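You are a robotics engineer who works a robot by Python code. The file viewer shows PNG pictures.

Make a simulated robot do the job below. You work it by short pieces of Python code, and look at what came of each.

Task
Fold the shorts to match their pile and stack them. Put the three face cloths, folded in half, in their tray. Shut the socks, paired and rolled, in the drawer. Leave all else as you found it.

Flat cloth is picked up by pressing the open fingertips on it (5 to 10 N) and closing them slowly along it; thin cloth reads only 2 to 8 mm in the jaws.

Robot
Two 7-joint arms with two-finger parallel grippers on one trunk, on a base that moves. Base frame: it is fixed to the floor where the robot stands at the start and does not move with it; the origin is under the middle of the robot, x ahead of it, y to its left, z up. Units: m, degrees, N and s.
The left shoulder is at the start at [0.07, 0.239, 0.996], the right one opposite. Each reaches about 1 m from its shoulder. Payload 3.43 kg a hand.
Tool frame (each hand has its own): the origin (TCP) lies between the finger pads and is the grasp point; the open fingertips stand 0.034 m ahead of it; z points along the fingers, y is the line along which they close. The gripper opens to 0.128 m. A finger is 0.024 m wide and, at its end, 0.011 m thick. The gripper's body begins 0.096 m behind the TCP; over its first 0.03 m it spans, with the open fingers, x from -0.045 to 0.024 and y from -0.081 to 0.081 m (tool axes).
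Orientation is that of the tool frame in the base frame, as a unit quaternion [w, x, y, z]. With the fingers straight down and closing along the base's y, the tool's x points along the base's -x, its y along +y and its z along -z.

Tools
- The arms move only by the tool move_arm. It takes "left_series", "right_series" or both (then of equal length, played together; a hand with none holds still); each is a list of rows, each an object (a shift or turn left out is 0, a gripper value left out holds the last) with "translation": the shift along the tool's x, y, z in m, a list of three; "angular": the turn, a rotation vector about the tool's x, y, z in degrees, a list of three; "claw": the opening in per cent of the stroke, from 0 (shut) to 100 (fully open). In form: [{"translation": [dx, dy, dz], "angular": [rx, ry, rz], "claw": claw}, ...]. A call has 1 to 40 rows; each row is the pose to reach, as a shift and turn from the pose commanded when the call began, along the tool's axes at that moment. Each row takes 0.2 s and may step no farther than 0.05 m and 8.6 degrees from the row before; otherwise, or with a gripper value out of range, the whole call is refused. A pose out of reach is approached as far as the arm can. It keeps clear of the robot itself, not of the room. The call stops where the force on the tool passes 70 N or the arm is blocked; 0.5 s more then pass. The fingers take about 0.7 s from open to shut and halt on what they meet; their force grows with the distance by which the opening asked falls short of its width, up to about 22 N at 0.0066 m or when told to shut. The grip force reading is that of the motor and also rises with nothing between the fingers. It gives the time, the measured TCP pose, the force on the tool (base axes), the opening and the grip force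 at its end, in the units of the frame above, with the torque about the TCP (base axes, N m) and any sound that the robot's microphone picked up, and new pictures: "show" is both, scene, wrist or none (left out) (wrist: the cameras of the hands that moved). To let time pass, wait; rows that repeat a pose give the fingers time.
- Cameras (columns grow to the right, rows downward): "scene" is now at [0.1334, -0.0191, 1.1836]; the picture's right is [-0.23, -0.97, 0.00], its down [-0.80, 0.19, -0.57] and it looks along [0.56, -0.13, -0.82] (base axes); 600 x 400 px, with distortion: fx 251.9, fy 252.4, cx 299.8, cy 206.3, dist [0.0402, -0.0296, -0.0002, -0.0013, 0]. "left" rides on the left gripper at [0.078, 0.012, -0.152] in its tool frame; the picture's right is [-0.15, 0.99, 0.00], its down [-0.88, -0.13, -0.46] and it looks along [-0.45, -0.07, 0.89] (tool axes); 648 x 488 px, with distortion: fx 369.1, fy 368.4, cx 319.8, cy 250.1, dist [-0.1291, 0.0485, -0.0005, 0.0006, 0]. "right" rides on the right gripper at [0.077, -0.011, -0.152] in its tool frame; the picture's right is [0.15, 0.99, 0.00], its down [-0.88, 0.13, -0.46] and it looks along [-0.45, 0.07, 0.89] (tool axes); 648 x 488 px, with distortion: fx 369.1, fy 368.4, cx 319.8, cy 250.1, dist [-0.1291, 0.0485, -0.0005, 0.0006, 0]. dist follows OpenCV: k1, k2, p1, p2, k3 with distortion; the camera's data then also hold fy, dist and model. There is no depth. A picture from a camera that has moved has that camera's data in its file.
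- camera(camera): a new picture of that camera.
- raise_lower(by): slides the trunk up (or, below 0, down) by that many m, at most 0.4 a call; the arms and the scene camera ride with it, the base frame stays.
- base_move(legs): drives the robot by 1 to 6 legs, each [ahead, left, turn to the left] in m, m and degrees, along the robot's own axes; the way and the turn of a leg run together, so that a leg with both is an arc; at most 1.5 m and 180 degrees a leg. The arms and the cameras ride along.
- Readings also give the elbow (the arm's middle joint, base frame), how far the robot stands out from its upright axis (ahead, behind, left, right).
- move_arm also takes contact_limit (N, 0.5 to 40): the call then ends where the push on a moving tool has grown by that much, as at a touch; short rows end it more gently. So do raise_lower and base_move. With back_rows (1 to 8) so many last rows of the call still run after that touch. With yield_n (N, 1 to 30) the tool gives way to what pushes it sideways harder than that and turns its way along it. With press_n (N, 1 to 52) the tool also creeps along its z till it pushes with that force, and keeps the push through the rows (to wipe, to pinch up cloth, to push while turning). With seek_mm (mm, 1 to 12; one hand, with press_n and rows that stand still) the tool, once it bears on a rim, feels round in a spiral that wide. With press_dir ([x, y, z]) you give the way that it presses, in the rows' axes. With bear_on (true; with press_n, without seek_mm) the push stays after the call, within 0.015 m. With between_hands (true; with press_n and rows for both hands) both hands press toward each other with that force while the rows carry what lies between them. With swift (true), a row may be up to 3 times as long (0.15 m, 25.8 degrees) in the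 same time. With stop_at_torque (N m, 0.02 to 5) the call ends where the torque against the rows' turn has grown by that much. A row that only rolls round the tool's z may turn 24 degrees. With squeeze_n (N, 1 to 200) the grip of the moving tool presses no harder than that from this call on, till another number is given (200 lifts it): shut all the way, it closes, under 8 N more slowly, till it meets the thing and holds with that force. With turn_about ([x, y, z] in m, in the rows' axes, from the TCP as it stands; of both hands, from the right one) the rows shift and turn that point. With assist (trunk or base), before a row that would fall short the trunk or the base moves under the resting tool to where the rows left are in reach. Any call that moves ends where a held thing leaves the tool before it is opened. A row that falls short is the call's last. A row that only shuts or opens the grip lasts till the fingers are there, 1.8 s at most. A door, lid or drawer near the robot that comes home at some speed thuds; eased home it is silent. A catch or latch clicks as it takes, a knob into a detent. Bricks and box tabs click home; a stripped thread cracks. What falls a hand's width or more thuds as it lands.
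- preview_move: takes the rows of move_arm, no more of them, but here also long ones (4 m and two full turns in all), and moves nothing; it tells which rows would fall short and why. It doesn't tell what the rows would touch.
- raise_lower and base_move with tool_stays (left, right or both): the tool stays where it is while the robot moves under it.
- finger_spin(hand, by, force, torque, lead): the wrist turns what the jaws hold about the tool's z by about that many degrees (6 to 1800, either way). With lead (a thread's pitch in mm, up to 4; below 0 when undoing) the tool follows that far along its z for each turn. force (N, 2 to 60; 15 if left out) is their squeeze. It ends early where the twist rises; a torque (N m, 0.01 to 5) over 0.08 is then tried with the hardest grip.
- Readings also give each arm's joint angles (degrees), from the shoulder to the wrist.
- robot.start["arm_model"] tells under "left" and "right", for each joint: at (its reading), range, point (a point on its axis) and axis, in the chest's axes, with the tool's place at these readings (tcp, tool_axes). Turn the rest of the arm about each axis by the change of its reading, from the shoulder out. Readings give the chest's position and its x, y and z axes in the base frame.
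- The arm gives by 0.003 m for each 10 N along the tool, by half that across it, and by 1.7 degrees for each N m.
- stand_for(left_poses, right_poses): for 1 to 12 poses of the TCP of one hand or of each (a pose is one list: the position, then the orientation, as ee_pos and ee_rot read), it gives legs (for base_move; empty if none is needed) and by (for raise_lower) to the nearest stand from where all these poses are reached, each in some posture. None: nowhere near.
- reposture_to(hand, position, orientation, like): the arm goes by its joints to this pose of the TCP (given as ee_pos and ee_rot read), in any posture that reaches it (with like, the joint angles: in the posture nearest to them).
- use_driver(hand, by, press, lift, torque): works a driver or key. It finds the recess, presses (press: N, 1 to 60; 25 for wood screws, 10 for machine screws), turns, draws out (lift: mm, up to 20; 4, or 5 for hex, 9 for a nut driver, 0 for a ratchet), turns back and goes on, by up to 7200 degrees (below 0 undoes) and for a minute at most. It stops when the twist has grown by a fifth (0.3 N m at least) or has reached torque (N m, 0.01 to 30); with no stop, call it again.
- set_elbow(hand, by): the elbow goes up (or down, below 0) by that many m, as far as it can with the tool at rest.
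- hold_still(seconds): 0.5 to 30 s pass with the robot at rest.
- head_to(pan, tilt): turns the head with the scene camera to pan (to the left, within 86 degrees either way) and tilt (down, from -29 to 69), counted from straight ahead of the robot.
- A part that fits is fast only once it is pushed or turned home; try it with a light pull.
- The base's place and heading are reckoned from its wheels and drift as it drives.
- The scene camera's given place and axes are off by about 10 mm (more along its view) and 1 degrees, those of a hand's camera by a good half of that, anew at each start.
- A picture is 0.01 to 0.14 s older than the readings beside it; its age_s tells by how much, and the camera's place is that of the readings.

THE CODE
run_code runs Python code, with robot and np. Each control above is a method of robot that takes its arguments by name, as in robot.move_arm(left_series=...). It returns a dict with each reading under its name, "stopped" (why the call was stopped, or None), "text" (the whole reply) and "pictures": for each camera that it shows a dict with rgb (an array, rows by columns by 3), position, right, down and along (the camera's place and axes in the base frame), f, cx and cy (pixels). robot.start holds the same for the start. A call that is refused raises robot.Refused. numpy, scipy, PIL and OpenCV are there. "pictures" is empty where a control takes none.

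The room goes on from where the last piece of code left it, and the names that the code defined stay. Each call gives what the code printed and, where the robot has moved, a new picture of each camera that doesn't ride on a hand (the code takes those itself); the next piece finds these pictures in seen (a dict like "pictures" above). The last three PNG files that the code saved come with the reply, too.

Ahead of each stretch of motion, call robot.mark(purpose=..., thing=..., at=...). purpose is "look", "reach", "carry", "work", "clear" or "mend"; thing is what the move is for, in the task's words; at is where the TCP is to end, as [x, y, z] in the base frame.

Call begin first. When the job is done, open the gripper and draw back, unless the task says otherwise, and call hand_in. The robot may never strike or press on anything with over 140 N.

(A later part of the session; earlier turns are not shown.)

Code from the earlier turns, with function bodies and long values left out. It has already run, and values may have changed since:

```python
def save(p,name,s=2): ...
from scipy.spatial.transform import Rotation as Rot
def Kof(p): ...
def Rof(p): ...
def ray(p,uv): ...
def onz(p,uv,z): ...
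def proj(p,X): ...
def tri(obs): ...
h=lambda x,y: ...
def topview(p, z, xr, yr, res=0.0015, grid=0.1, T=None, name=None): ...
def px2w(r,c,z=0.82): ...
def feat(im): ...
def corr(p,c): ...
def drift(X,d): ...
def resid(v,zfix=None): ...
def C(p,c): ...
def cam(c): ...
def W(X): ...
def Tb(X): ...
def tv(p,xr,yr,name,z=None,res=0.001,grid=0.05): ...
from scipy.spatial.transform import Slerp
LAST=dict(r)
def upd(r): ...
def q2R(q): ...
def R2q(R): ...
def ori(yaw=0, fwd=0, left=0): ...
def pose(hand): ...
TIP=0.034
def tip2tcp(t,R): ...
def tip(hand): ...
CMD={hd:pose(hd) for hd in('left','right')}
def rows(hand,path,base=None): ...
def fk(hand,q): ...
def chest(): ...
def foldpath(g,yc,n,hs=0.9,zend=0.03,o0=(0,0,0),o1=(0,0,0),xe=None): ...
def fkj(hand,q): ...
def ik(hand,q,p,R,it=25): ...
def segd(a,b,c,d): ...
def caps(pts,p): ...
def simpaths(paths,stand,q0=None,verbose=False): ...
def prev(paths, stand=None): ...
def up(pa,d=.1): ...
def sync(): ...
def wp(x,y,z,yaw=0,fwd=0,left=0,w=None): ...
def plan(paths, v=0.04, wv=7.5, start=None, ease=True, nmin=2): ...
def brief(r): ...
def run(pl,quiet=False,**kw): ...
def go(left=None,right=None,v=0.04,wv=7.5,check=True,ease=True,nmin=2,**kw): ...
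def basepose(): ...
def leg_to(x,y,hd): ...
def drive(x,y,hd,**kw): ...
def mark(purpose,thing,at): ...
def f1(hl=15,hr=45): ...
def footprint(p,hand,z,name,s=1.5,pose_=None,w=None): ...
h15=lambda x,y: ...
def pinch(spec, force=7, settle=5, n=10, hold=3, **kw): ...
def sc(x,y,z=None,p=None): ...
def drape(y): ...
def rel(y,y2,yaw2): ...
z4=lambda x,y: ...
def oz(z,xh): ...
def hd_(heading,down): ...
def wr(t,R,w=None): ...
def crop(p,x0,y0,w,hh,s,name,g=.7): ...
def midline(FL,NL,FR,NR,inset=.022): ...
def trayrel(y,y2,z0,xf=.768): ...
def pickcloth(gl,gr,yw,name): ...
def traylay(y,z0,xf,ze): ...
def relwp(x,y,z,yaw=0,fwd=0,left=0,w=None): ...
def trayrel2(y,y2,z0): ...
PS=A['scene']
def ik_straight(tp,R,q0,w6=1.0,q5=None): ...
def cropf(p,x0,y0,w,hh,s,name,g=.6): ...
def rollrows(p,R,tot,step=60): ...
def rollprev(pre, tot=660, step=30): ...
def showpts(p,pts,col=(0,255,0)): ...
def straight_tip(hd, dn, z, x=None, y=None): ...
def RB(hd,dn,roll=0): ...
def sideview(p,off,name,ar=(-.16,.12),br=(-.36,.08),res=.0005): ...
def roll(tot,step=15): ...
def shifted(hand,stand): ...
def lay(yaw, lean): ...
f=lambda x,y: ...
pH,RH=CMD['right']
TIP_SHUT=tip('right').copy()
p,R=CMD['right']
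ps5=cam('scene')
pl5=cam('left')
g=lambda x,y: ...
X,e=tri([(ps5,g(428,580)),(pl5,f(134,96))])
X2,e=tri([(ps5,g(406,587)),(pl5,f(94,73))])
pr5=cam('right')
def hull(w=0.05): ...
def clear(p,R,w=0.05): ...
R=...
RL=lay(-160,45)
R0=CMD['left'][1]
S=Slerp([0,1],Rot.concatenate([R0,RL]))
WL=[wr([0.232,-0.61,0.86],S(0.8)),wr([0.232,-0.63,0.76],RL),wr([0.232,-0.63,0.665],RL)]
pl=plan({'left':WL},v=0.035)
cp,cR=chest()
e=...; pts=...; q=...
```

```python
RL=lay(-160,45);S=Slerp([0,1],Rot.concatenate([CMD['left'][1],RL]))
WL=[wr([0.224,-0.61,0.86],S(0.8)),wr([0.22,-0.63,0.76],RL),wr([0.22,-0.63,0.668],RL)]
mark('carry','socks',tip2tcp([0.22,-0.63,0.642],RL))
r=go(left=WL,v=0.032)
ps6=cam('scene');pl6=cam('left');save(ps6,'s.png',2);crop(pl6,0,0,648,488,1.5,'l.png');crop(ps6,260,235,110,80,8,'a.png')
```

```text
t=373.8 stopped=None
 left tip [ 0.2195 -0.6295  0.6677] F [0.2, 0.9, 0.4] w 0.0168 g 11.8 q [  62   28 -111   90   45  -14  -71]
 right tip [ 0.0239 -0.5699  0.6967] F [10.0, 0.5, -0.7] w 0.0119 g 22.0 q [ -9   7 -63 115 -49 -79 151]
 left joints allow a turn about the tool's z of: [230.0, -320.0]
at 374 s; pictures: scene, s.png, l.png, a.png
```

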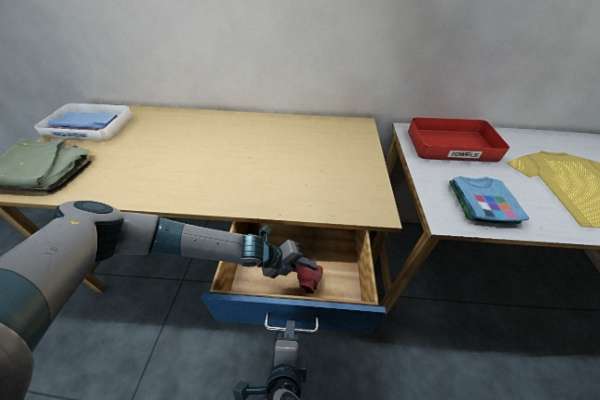

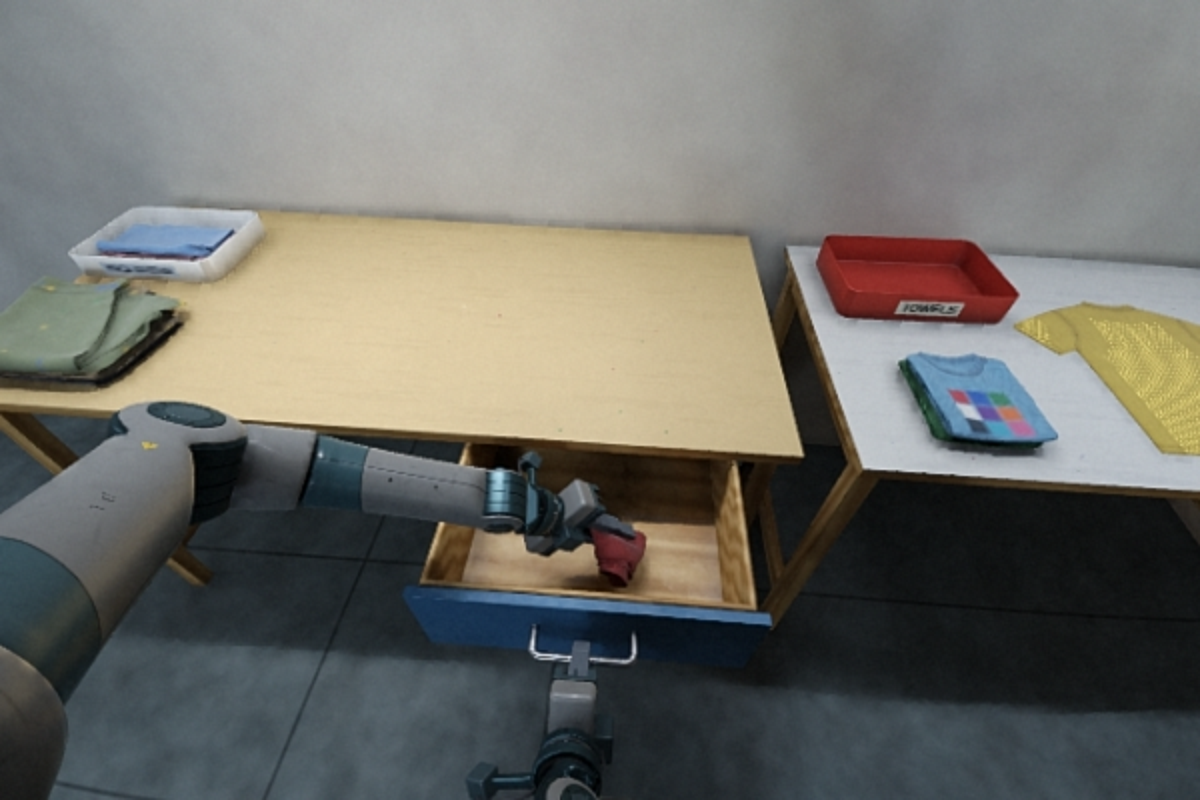

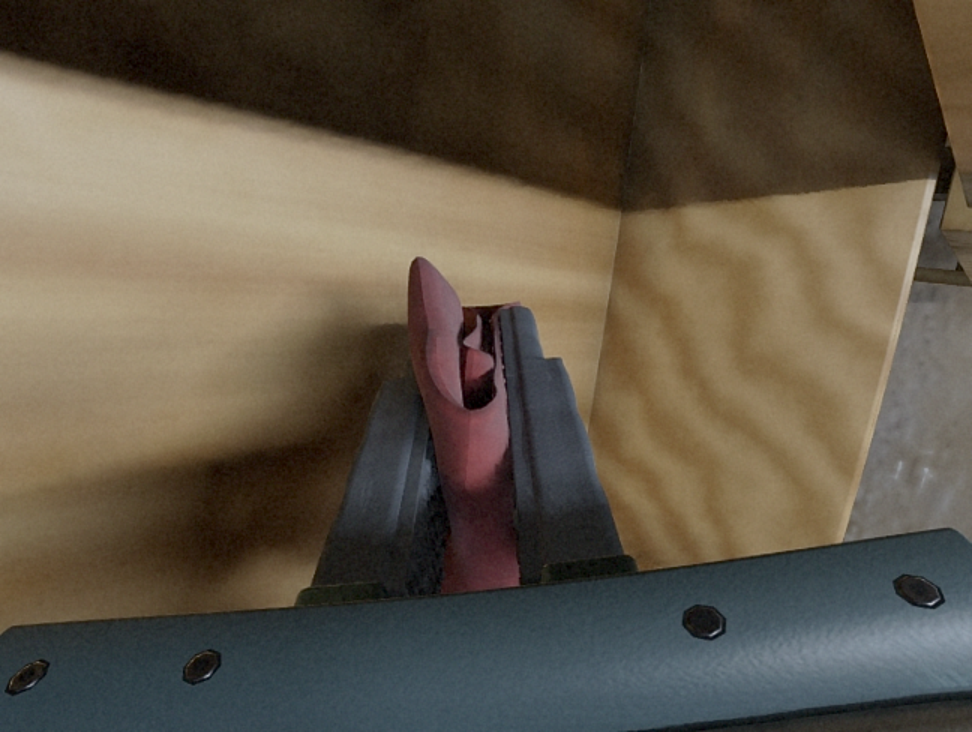

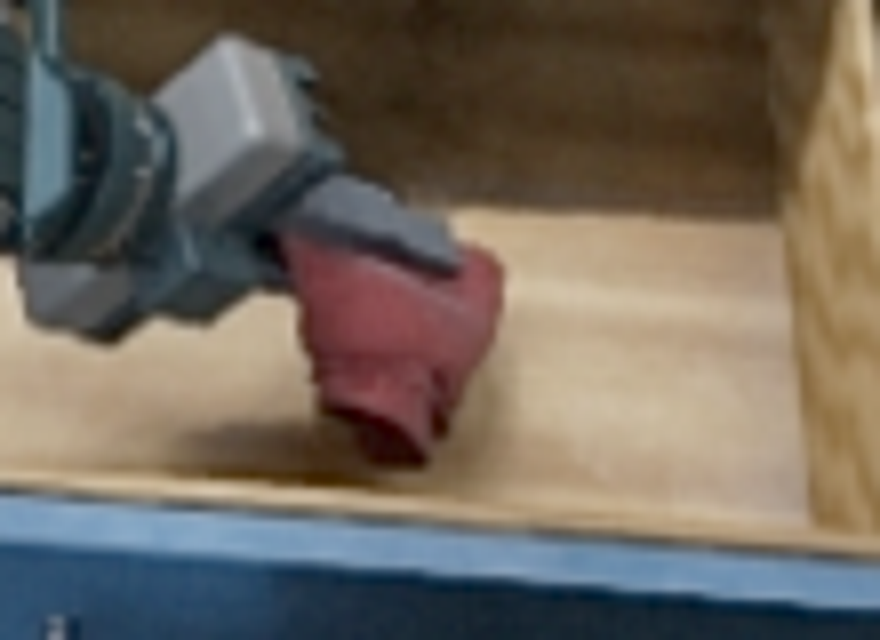

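```python
ma=lambda x,y:((x+.5)/8-.5+260,(y+.5)/8-.5+235)
for z in(0.60,0.61,0.62,0.63,0.64):
    print(z,Tb(onz(pl6,[f(623,208)],z)),Tb(onz(pl6,[f(590,425)],z)),Tb(onz(ps6,[ma(783,222)],z)),Tb(onz(ps6,[ma(810,520)],z)))
print(tri([(pl6,f(623,208)),(ps6,ma(783,222))]),Tb(tri([(pl6,f(623,208)),(ps6,ma(783,222))])[0]),Tb(tri([(pl6,f(623,208)),(pl5,f(620,383))])[0]))
for z in(0.76,0.77):print(Tb(onz(pl6,[f(926,200)],z)),Tb(onz(pl6,[f(835,535)],z)))
```

```text
0.6 [ 0.291  -0.8267  0.6   ] [ 0.1351 -0.8269  0.6   ] [ 0.296  -0.7976  0.6   ] [ 0.1532 -0.7952  0.6   ]
0.61 [ 0.2891 -0.8104  0.61  ] [ 0.1406 -0.8105  0.61  ] [ 0.29   -0.7953  0.61  ] [ 0.1489 -0.7929  0.61  ]
0.62 [ 0.2871 -0.794   0.62  ] [ 0.1462 -0.7942  0.62  ] [ 0.2839 -0.7929  0.62  ] [ 0.1445 -0.7906  0.62  ]
0.63 [ 0.2852 -0.7777  0.63  ] [ 0.1518 -0.7778  0.63  ] [ 0.2779 -0.7905  0.63  ] [ 0.1401 -0.7882  0.63  ]
0.64 [ 0.2832 -0.7613  0.64  ] [ 0.1573 -0.7615  0.64  ] [ 0.2718 -0.7882  0.64  ] [ 0.1358 -0.7859  0.64  ]
(array([ 0.5107, -0.3507,  0.6193]), [0.0014, 0.0014]) [ 0.286  -0.7936  0.6193] [ 0.2874 -0.8015  0.6155]
[ 0.3202 -0.9397  0.76  ] [ 0.0834 -0.9246  0.76  ]
[ 0.3057 -0.8451  0.77  ] [ 0.1183 -0.8331  0.77  ]
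at 374 s; pictures: none, as the robot has not moved
```

```python
mark('carry','socks',tip2tcp([0.22,-0.634,0.646],RL))
r=go(left=[wr([0.22,-0.634,0.646],RL)],v=0.012,quiet=True)
print(r['left_ft_force'])
mark('clear','socks',tip2tcp([0.22,-0.634,0.65],RL))
r=run({'left':[wr([0.22,-0.634,0.646+dz],RL,w) for dz,w in[(0,0.02),(0.001,0.03),(0.003,0.04),(0.005,0.048)]]})
ps7=cam('scene');pl7=cam('left');crop(pl7,0,0,648,488,1.5,'l.png');crop(ps7,260,235,110,80,8,'a.png')
```

```text
[-0.1, 1.3, 0.9]
t=377.5 stopped=None
 left tip [ 0.2197 -0.6337  0.6508] F [0.1, 1.1, -0.2] w 0.0479 g 0.0 q [  61   27 -111   87   45  -13  -71]
 right tip [ 0.0237 -0.5699  0.6967] F [9.7, 0.9, -1.0] w 0.0119 g 22.2 q [ -9   7 -63 115 -49 -79 151]
 left joints allow a turn about the tool's z of: [230.0, -320.0]
at 378 s; pictures: scene, l.png, a.png
```

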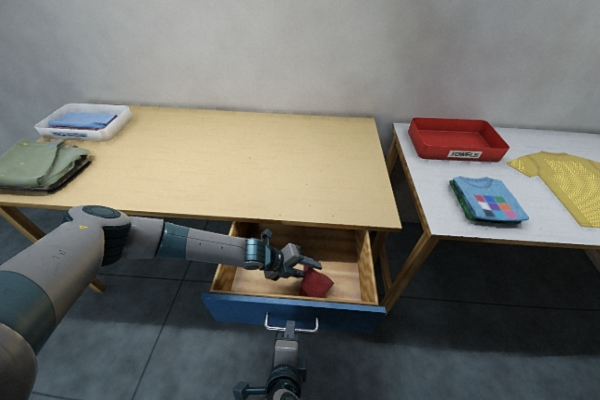

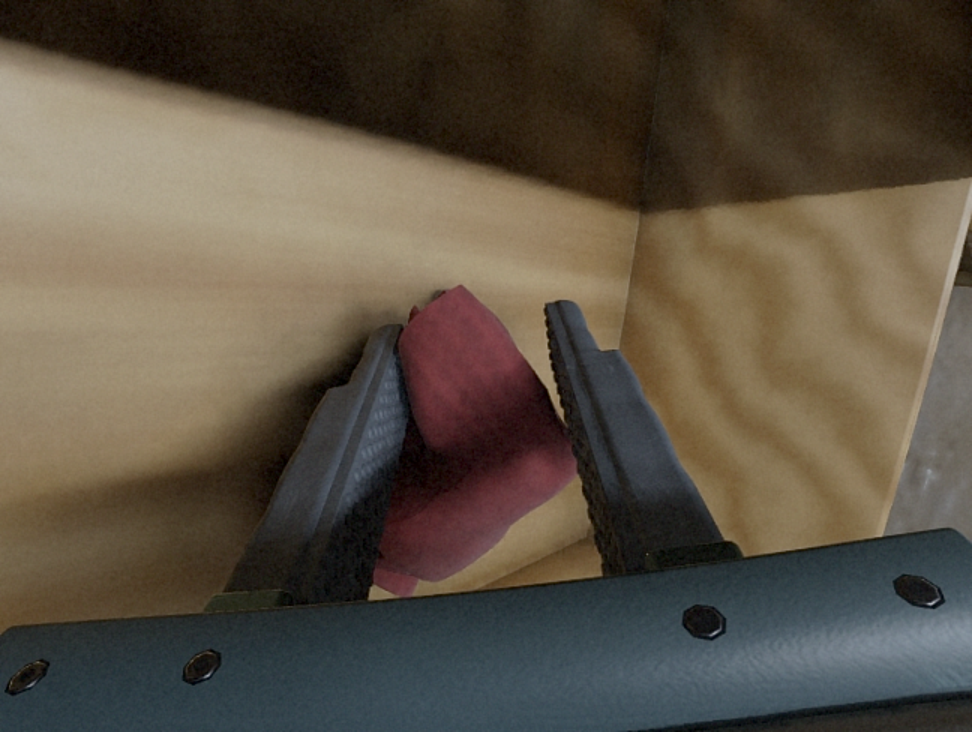

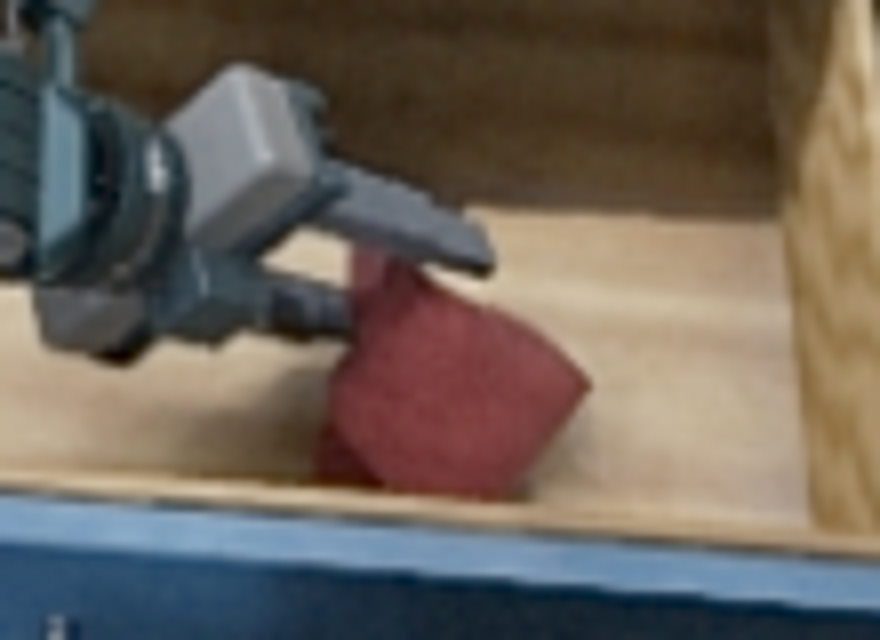

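```python
WL=[wr([0.226,-0.60,0.675],RL,0.056),wr([0.21,-0.56,0.75],RL,0.07),wr([0.175,-0.51,0.83],RL,0.08)]
pl=plan({'left':WL},v=0.028)
for w in pl['left']: print(w[0]+w[1].apply([0,0,TIP]),clear(w[0],w[1],w[2]))
mark('clear','socks',WL[-1][0])
r=go(left=WL,v=0.028)
ps8=cam('scene');pl8=cam('left');crop(pl8,0,0,648,488,1.5,'l.png');crop(ps8,260,235,110,80,8,'a.png');crop(pl8,200,110,240,200,4,'b.png')
```

```text
[ 0.2218 -0.6258  0.6551] [0.037 0.031 0.1   0.018]
[ 0.2251 -0.6101  0.6656] [0.04  0.038 0.084 0.027]
[ 0.2256 -0.5941  0.6825] [0.041 0.038 0.068 0.042]
[ 0.2222 -0.5821  0.7035] [0.037 0.07  0.056 0.062]
[ 0.2166 -0.5716  0.7265] [0.034 0.076 0.071 0.084]
[ 0.2104 -0.5607  0.7488] [0.028 0.081 0.06  0.104]
[ 0.2037 -0.5487  0.7693] [0.038 0.088 0.133 0.124]
[ 0.1957 -0.5364  0.7893] [0.03  0.119 0.12  0.143]
[ 0.1864 -0.524   0.809 ] [0.081 0.128 0.135 0.162]
[ 0.1787 -0.5145  0.8234] [1.    0.136 1.    0.176]
[ 0.175 -0.51   0.83 ] [1.    0.14  1.    0.182]
t=380.4 stopped=None
 left tip [ 0.1748 -0.5106  0.8301] F [-0.6, 0.6, -0.4] w 0.0789 g 0.0 q [  83   49 -120  118   53  -18  -72]
 right tip [ 0.0236 -0.5699  0.6967] F [9.1, 0.0, -0.9] w 0.0119 g 21.7 q [ -9   7 -63 114 -49 -78 151]
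 left joints allow a turn about the tool's z of: [190.0, -280.0]
at 380 s; pictures: scene, l.png, a.png, b.png
```

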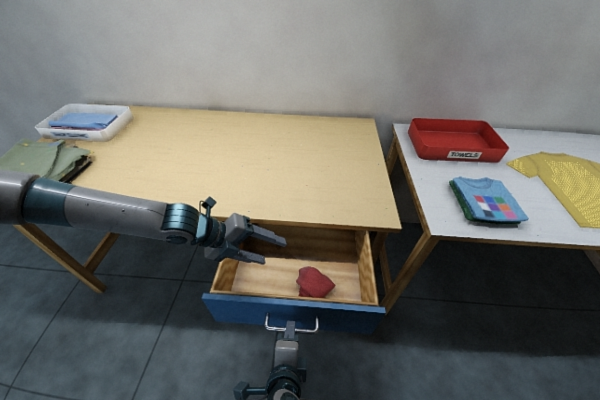

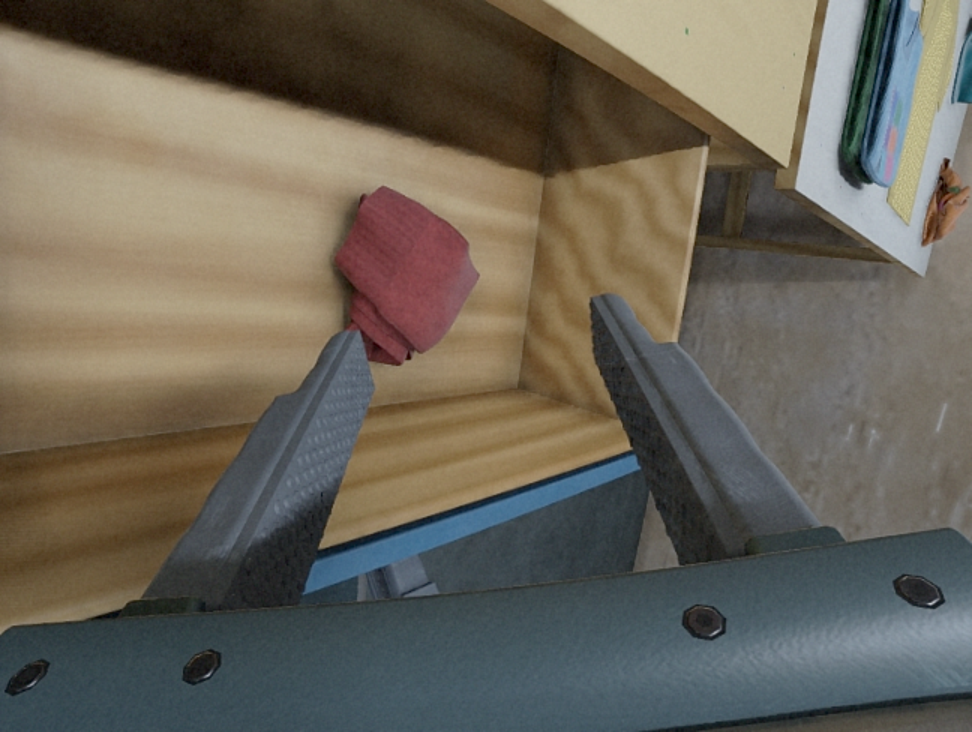

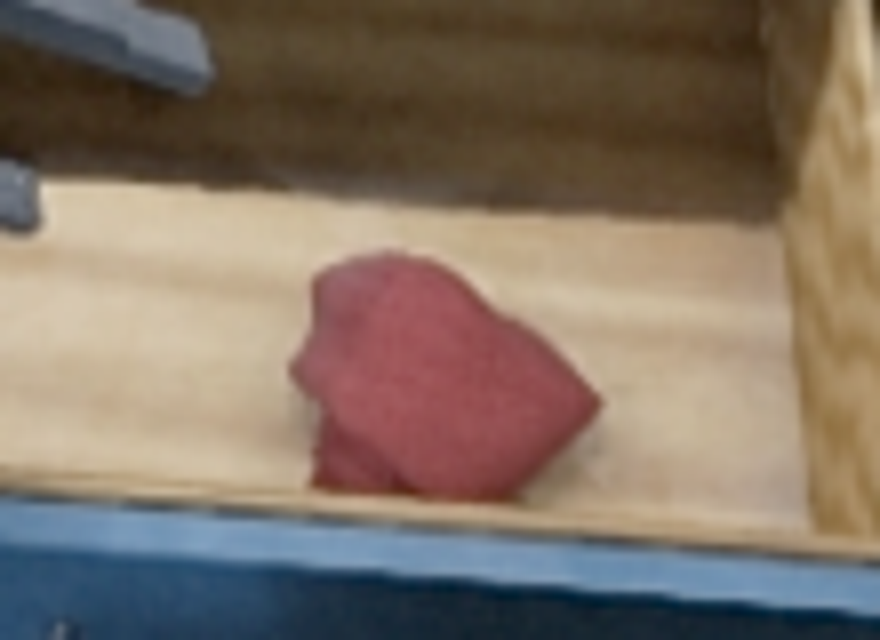

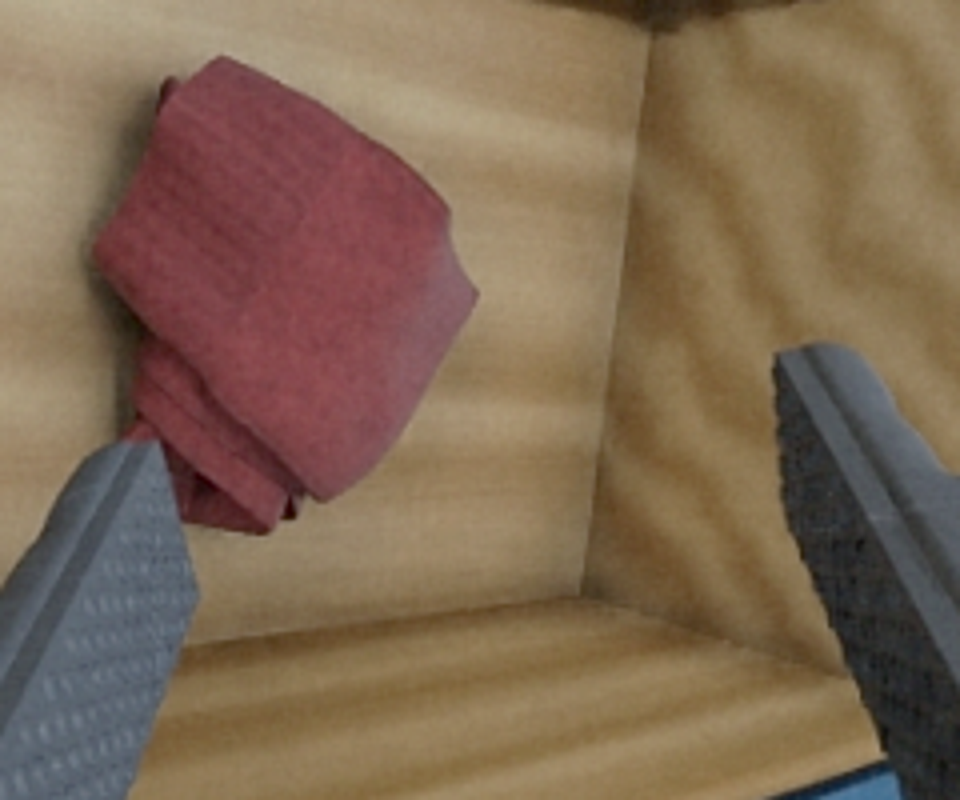

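```python
mb=lambda x,y:((x+.5)/4-.5+200,(y+.5)/4-.5+110)
for a,b,nm in [((478,294),(603,402),'right corner'),((95,250),(291,368),'left corner'),((222,56),(395,252),'far corner'),((450,215),(510,318),'kink')]:
    X,e=tri([(pl8,mb(*a)),(ps8,ma(*b))]);print(nm,Tb(X),e)
for z in (0.63,0.65): print(z,[np.round(Tb(onz(pl8,[mb(*u)],z))[:2],3) for u in[(268,532),(320,500),(180,520),(135,350)]])
for a,b,nm in [((463,285),(222,56),'far corner via l7')]:
    X,e=tri([(pl7,f(*a)),(pl8,mb(*b))]);print(nm,Tb(X),e)
tv(pl8,(0.06,0.30),(-0.78,-0.52),'a.png',z=0.65,res=0.0003)
tv(ps8,(0.06,0.30),(-0.78,-0.52),'b.png',z=0.65,res=0.0003)
im=pl8['rgb'][115:255,210:330].astype(float);im=(im-im.min())/(im.max()-im.min());save((255*im**0.8).astype(np.uint8),'c.png',7)
```

```text
right corner [ 0.1851 -0.7054  0.6347] [0.0012, 0.0012]
left corner [ 0.192  -0.5707  0.6297] [0.0007, 0.0007]
far corner [ 0.2494 -0.6118  0.6255] [0.0045, 0.0045]
kink [ 0.208  -0.6642  0.6605] [0.0019, 0.0019]
0.63 [array([ 0.112, -0.633]), array([ 0.121, -0.652]), array([ 0.118, -0.602]), array([ 0.166, -0.584])]
0.65 [array([ 0.118, -0.618]), array([ 0.126, -0.636]), array([ 0.123, -0.588]), array([ 0.168, -0.571])]
far corner via l7 [ 0.2401 -0.5442  0.7265] [0.008, 0.008]
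at 380 s; pictures: a.png, b.png, c.png
```

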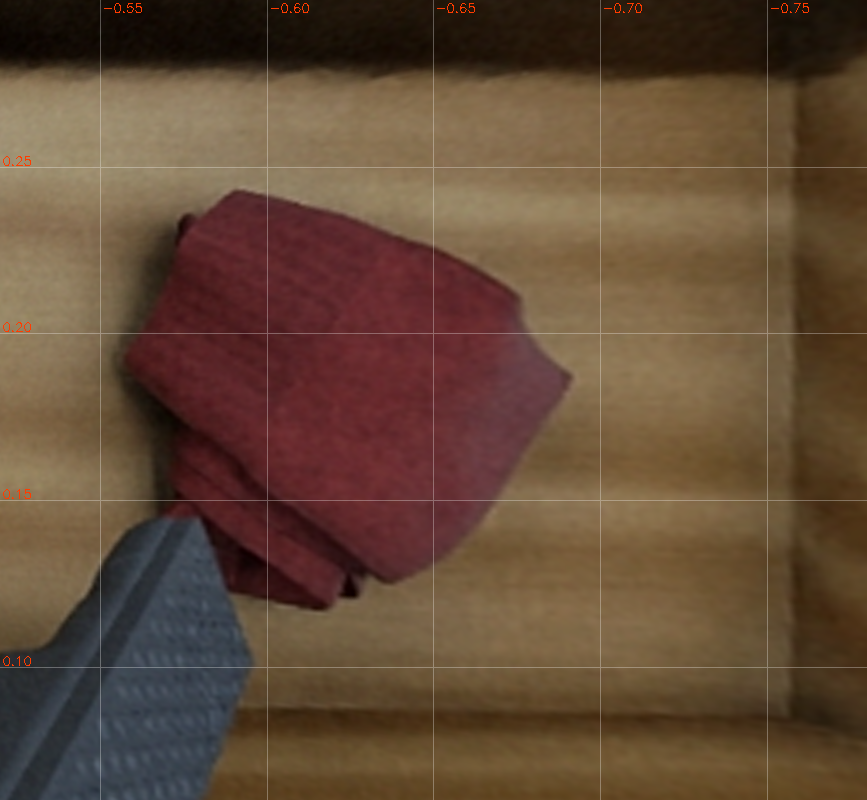

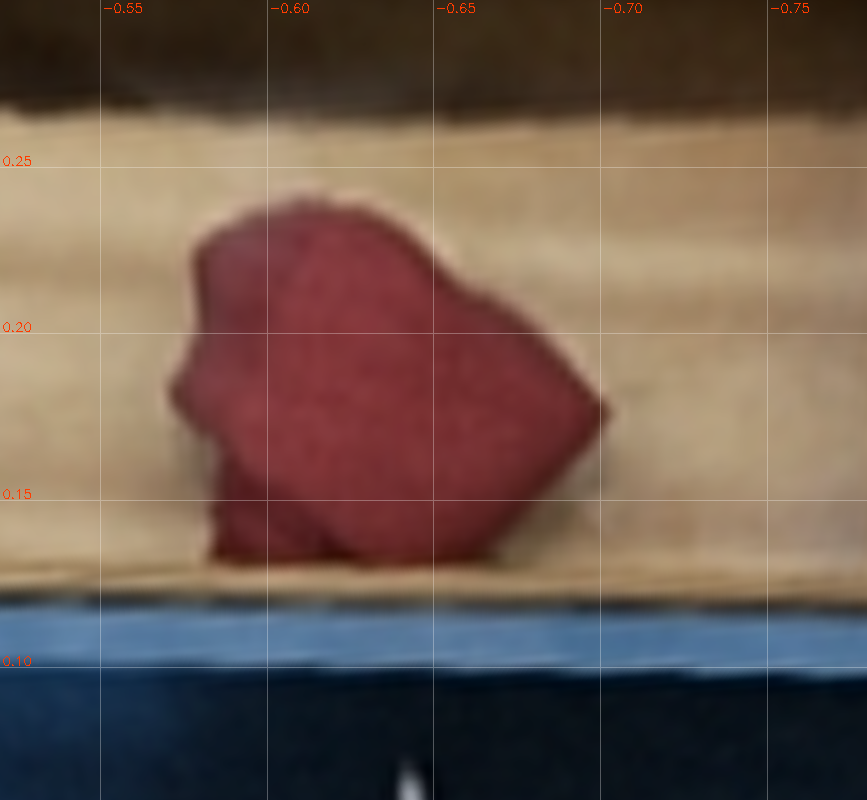

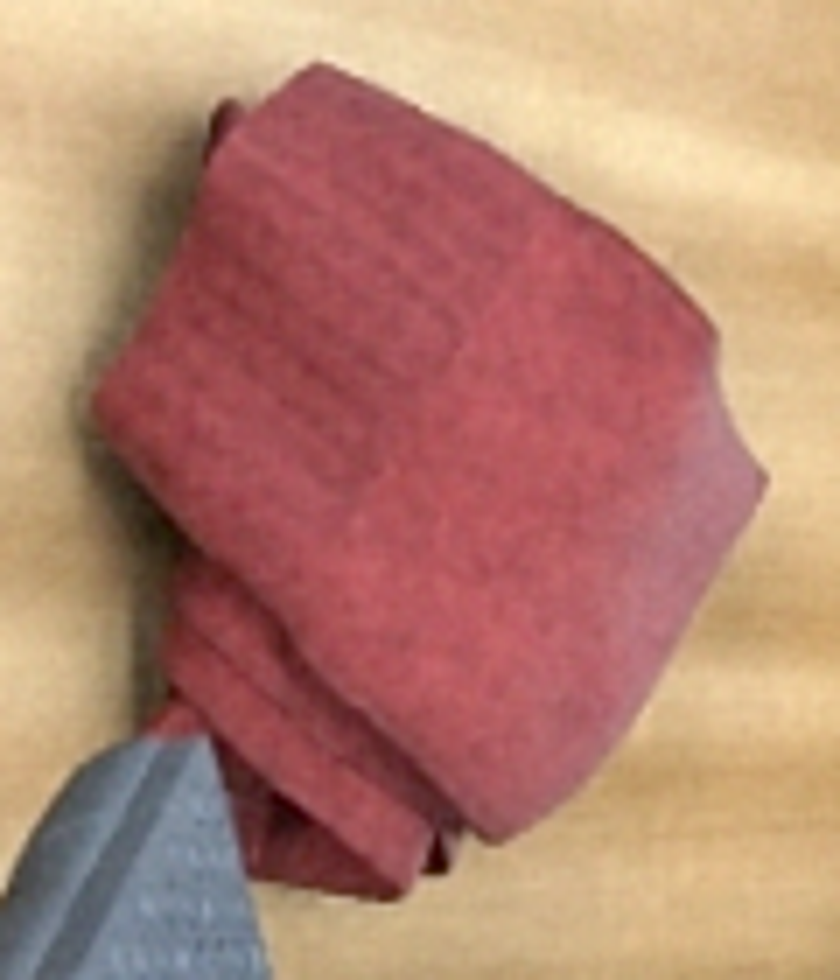

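```python
pics={k:v for k,v in list(globals().items()) if isinstance(v,dict) and 'rgb' in v and 'position' in v}
out=[]
for k,v in pics.items():
    im=v['rgb'].astype(float);m=(im[...,0]>1.6*im[...,1])&(im[...,0]>1.45*im[...,2])&(im[...,0]>50)&(im[...,2]>0.9*im[...,1])
    out.append((k,v['rgb'].shape[1],int(m.sum()),np.round(Tb(v['position']),2).tolist()))
for o in out: print(o)
```

```text
('PS', 600, 10317, [0.12, -0.6, 1.44])
('ps', 600, 3449, [0.12, -0.6, 1.44])
('pl_', 648, 1416, [0.61, -0.47, 1.17])
('pr_', 648, 1168, [0.41, -0.78, 1.03])
('ps2', 600, 1731, [-0.21, -0.6, 1.44])
('pr1', 648, 140, [0.09, -0.5, 0.85])
('ps3', 600, 1753, [-0.21, -0.6, 1.44])
('pr2', 648, 79, [0.15, -0.5, 0.8])
('pr3', 648, 116, [0.15, -0.5, 0.8])
('ps4', 600, 1796, [-0.21, -0.6, 1.44])
('pr4', 648, 295, [-0.02, -0.5, 0.8])
('pl4', 648, 4302, [0.28, -0.47, 1.16])
('ps5', 600, 1740, [-0.21, -0.6, 1.44])
('pl5', 648, 4646, [0.28, -0.47, 1.16])
('pr5', 648, 325, [-0.12, -0.49, 0.8])
('ps6', 600, 1960, [-0.21, -0.6, 1.44])
('pl6', 648, 3156, [0.25, -0.49, 0.81])
('ps7', 600, 2109, [-0.21, -0.6, 1.44])
('pl7', 648, 8391, [0.25, -0.49, 0.79])
('ps8', 600, 2304, [-0.21, -0.6, 1.44])
('pl8', 648, 6834, [0.21, -0.37, 0.97])
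at 380 s; pictures: none, as the robot has not moved
```

```python
import os,glob
save(PS,'a.png',2)
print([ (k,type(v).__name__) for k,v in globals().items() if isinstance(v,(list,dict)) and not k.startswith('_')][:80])
print(sorted(glob.glob('*.png')))
st=robot.start['pictures'];print(st.keys());save(st['scene'],'b.png',2)
```

```text
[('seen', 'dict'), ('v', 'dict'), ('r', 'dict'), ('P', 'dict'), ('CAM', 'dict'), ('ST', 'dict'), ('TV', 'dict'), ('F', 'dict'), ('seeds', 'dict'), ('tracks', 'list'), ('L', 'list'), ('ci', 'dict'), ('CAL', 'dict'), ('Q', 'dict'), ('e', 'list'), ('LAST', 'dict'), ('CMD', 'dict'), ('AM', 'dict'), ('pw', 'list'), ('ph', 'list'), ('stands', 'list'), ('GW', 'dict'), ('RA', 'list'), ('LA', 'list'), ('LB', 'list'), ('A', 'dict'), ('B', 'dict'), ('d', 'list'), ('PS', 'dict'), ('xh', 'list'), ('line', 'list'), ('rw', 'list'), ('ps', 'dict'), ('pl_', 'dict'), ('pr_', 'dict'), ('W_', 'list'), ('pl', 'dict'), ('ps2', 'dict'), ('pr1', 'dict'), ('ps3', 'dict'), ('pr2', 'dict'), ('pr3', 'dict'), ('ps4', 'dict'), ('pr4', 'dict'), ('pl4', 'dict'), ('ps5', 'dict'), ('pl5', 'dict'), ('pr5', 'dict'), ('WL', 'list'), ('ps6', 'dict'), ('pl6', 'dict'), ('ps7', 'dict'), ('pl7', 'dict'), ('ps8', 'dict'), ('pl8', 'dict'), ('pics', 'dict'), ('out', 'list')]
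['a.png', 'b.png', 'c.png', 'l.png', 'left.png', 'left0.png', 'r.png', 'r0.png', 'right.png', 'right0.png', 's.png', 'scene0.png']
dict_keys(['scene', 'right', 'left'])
at 380 s; pictures: a.png, b.png
```

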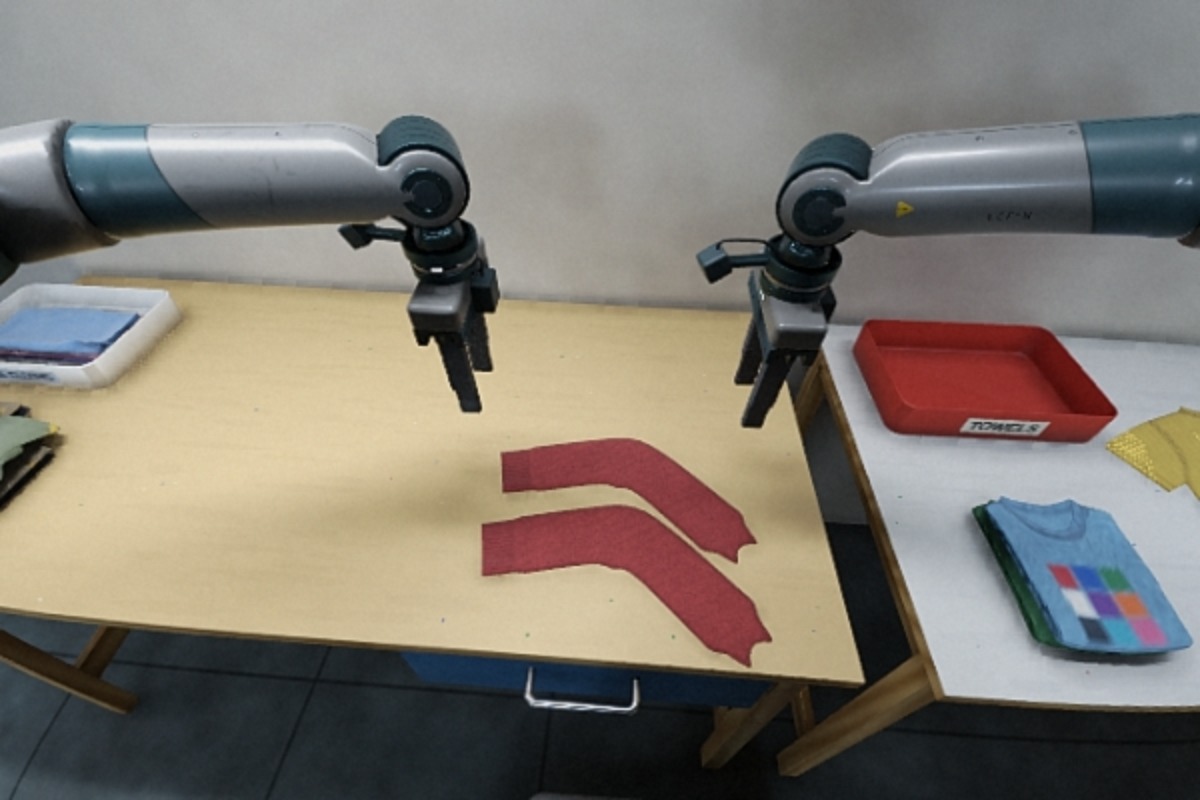

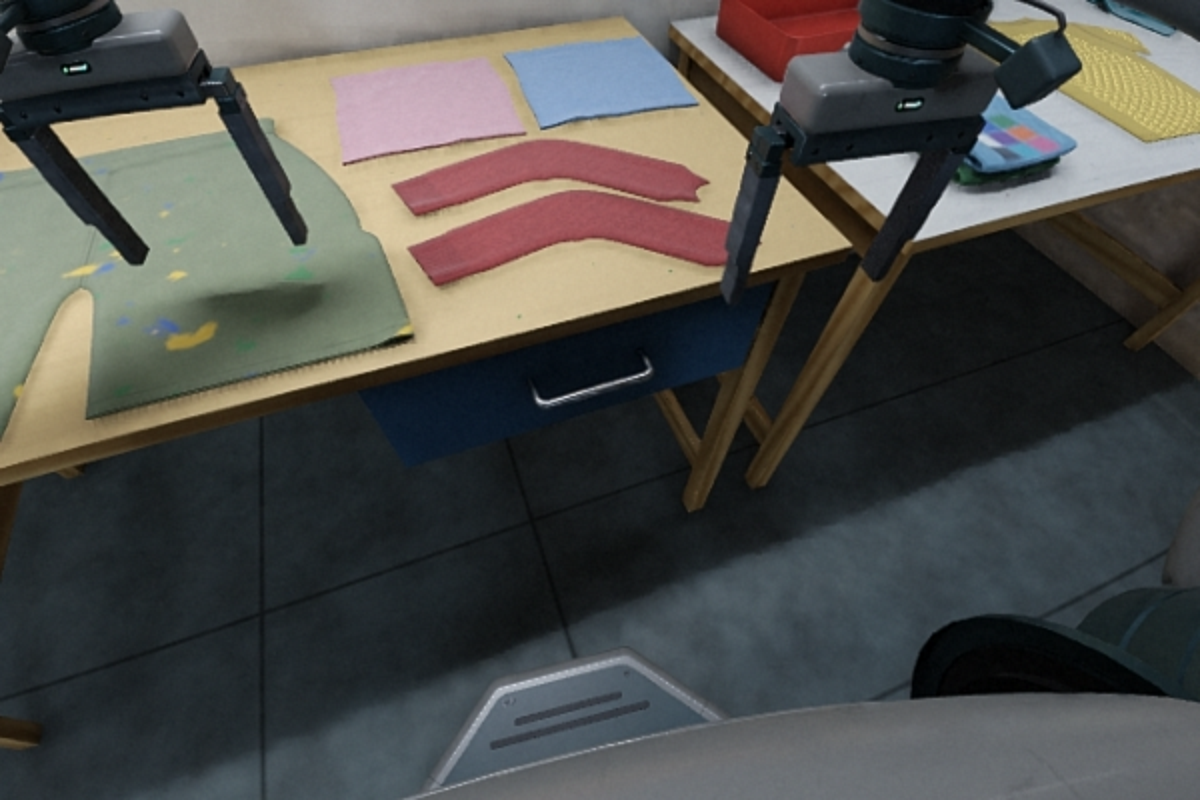

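```python
c=[Tb(onz(PS,[g(*u)],0.802)) for u in[(482,550),(560,540),(630,537),(690,590),(760,655)]]
print(np.round(c,3),np.linalg.norm(np.diff(c,axis=0),axis=1),np.linalg.norm(np.diff(c,axis=0),axis=1).sum())
print('width',np.linalg.norm(onz(PS,[g(482,524)],0.802)-onz(PS,[g(483,576)],0.802)))
tv(PS,(0.30,0.75),(-0.90,-0.40),'a.png',z=0.802,res=0.0006)
crop(pl7,230,170,180,240,4,'b.png');crop(pl6,230,150,180,260,4,'c.png')
```

```text
[[ 0.45  -0.426  0.802]
 [ 0.472 -0.531  0.802]
 [ 0.484 -0.629  0.802]
 [ 0.412 -0.709  0.802]
 [ 0.338 -0.788  0.802]] [0.1074 0.0987 0.1071 0.1084] 0.42156787758880554
width 0.07889721421474756
at 380 s; pictures: a.png, b.png, c.png
```

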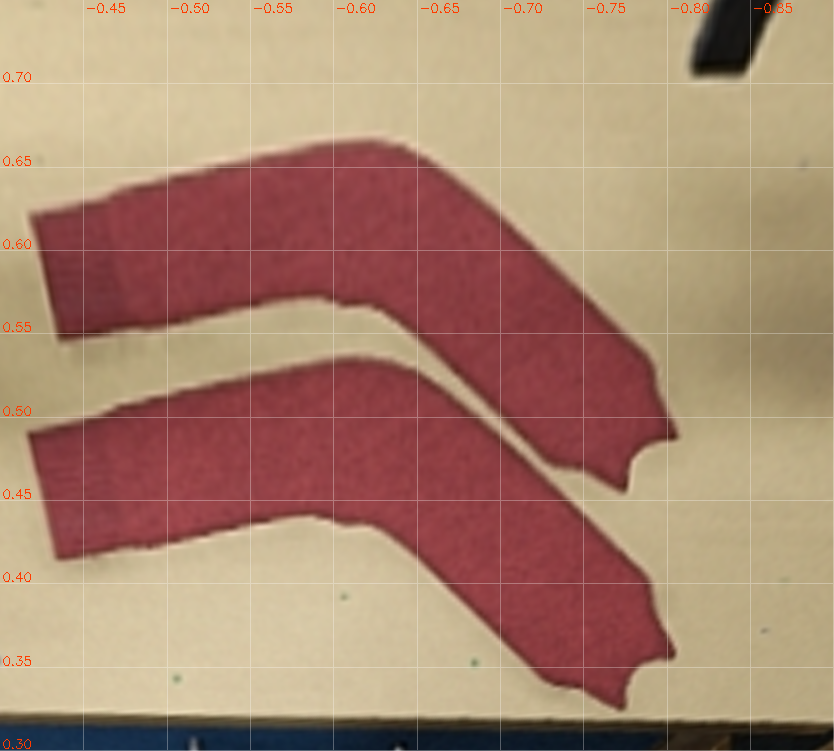

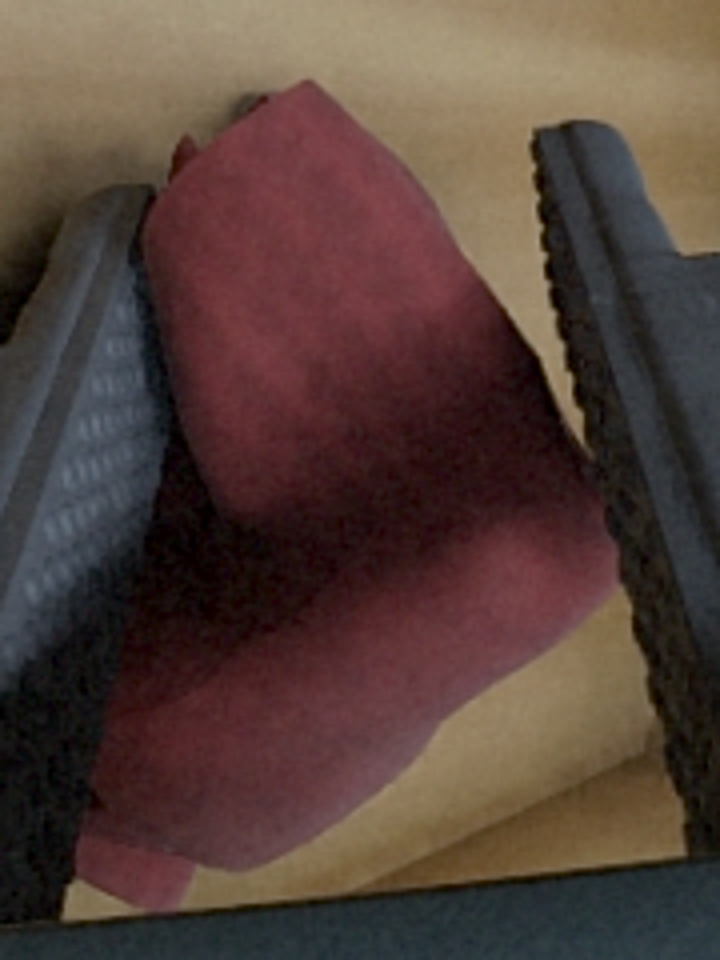

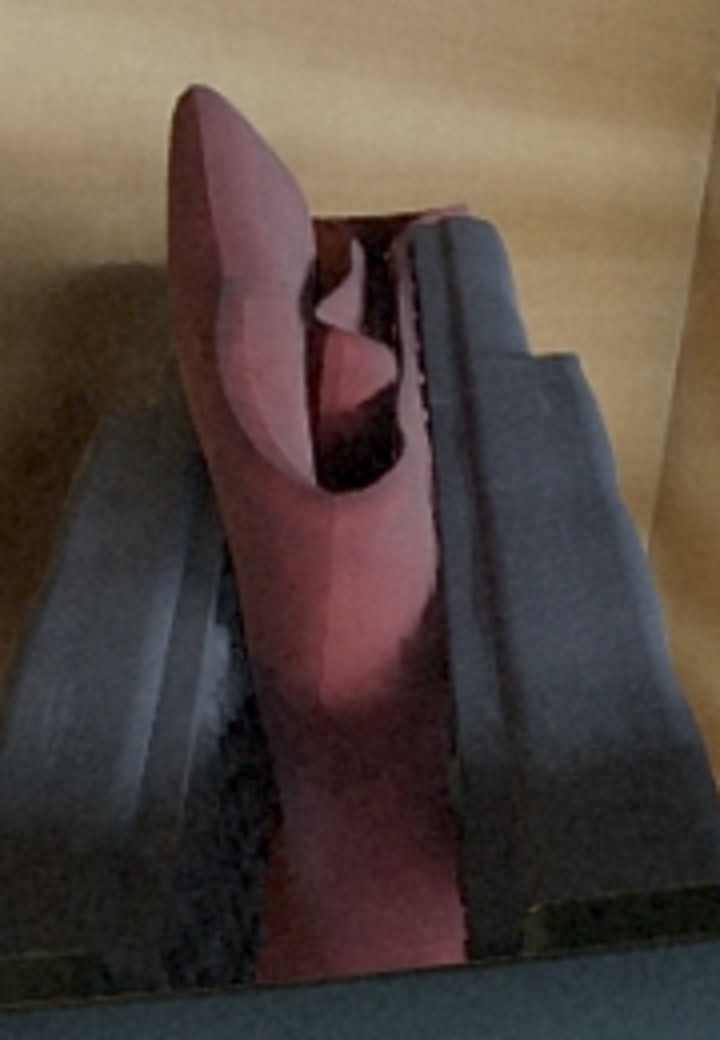

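```python
p,R=CMD['right'];goal=pH.copy();d=goal-p;L_=np.linalg.norm(d);u=d/L_;print(L_,u)
mark('work','drawer',goal)
Rp=lay(-140,25);S=Slerp([0,1],Rot.concatenate([CMD['left'][1],Rp]))
r=go(right=[(p+u*0.10,R,None),(p+u*(L_-0.025),R,None)],left=[wr([0.14,-0.46,0.90],S(0.4),0.08),wr([0.10,-0.38,0.95],Rp,0.08)],v=0.022)
pl9=cam('left');save(pl9,'l.png',1.2)
if not r['stopped']:
    p,R=CMD['right']
    r=run({'right':[(p+u*s,R,None) for s in np.arange(0.004,0.0405,0.004)]},contact_limit=12)
print(TIP_SHUT-tip('right'))
ps9=cam('scene');pr9=cam('right');save(pr9,'r.png',1.2);save(ps9,'s.png',2)
```

```text
0.2760574215629784 [ 0.9999 -0.0145  0.    ]
t=384.3 stopped=None
 left tip [ 0.0997 -0.3803  0.9505] F [0.1, 0.8, -0.2] w 0.0789 g 0.1 q [ 105   65 -119  142   68  -54  -58]
 right tip [ 0.2665 -0.5736  0.6968] F [-8.0, -6.5, 0.4] w 0.0119 g 22.3 q [ 15   2 -50  93 -26 -70 144]
 left joints allow a turn about the tool's z of: [120.0, -230.0]
 right joints allow a turn about the tool's z of: [40.0, -360.0]
t=387.2 stopped=stopped in row 10 (right hand): the force on the tool changed by as much as was asked; the commanded pose now lies on the row's line, as far along as the tool got
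 left tip [ 0.1012 -0.3801  0.9503] F [-0.4, 0.6, -0.5] w 0.0789 g 0.0 q [ 105   65 -119  142   68  -54  -58]
 right tip [ 0.3004 -0.5738  0.6956] F [-1.1, -2.1, -0.5] w 0.0119 g 21.8 q [ 18   1 -48  88 -24 -68 144]
 right joints allow a turn about the tool's z of: [40.0, -360.0]
 heard: thud
 stopped in row 10 (right hand): the force on the tool changed by as much as was asked; the commanded pose now lies on the row's line, as far along as the tool got
[-0.0008 -0.      0.001 ]
at 387 s; pictures: scene, l.png, r.png, s.png
```

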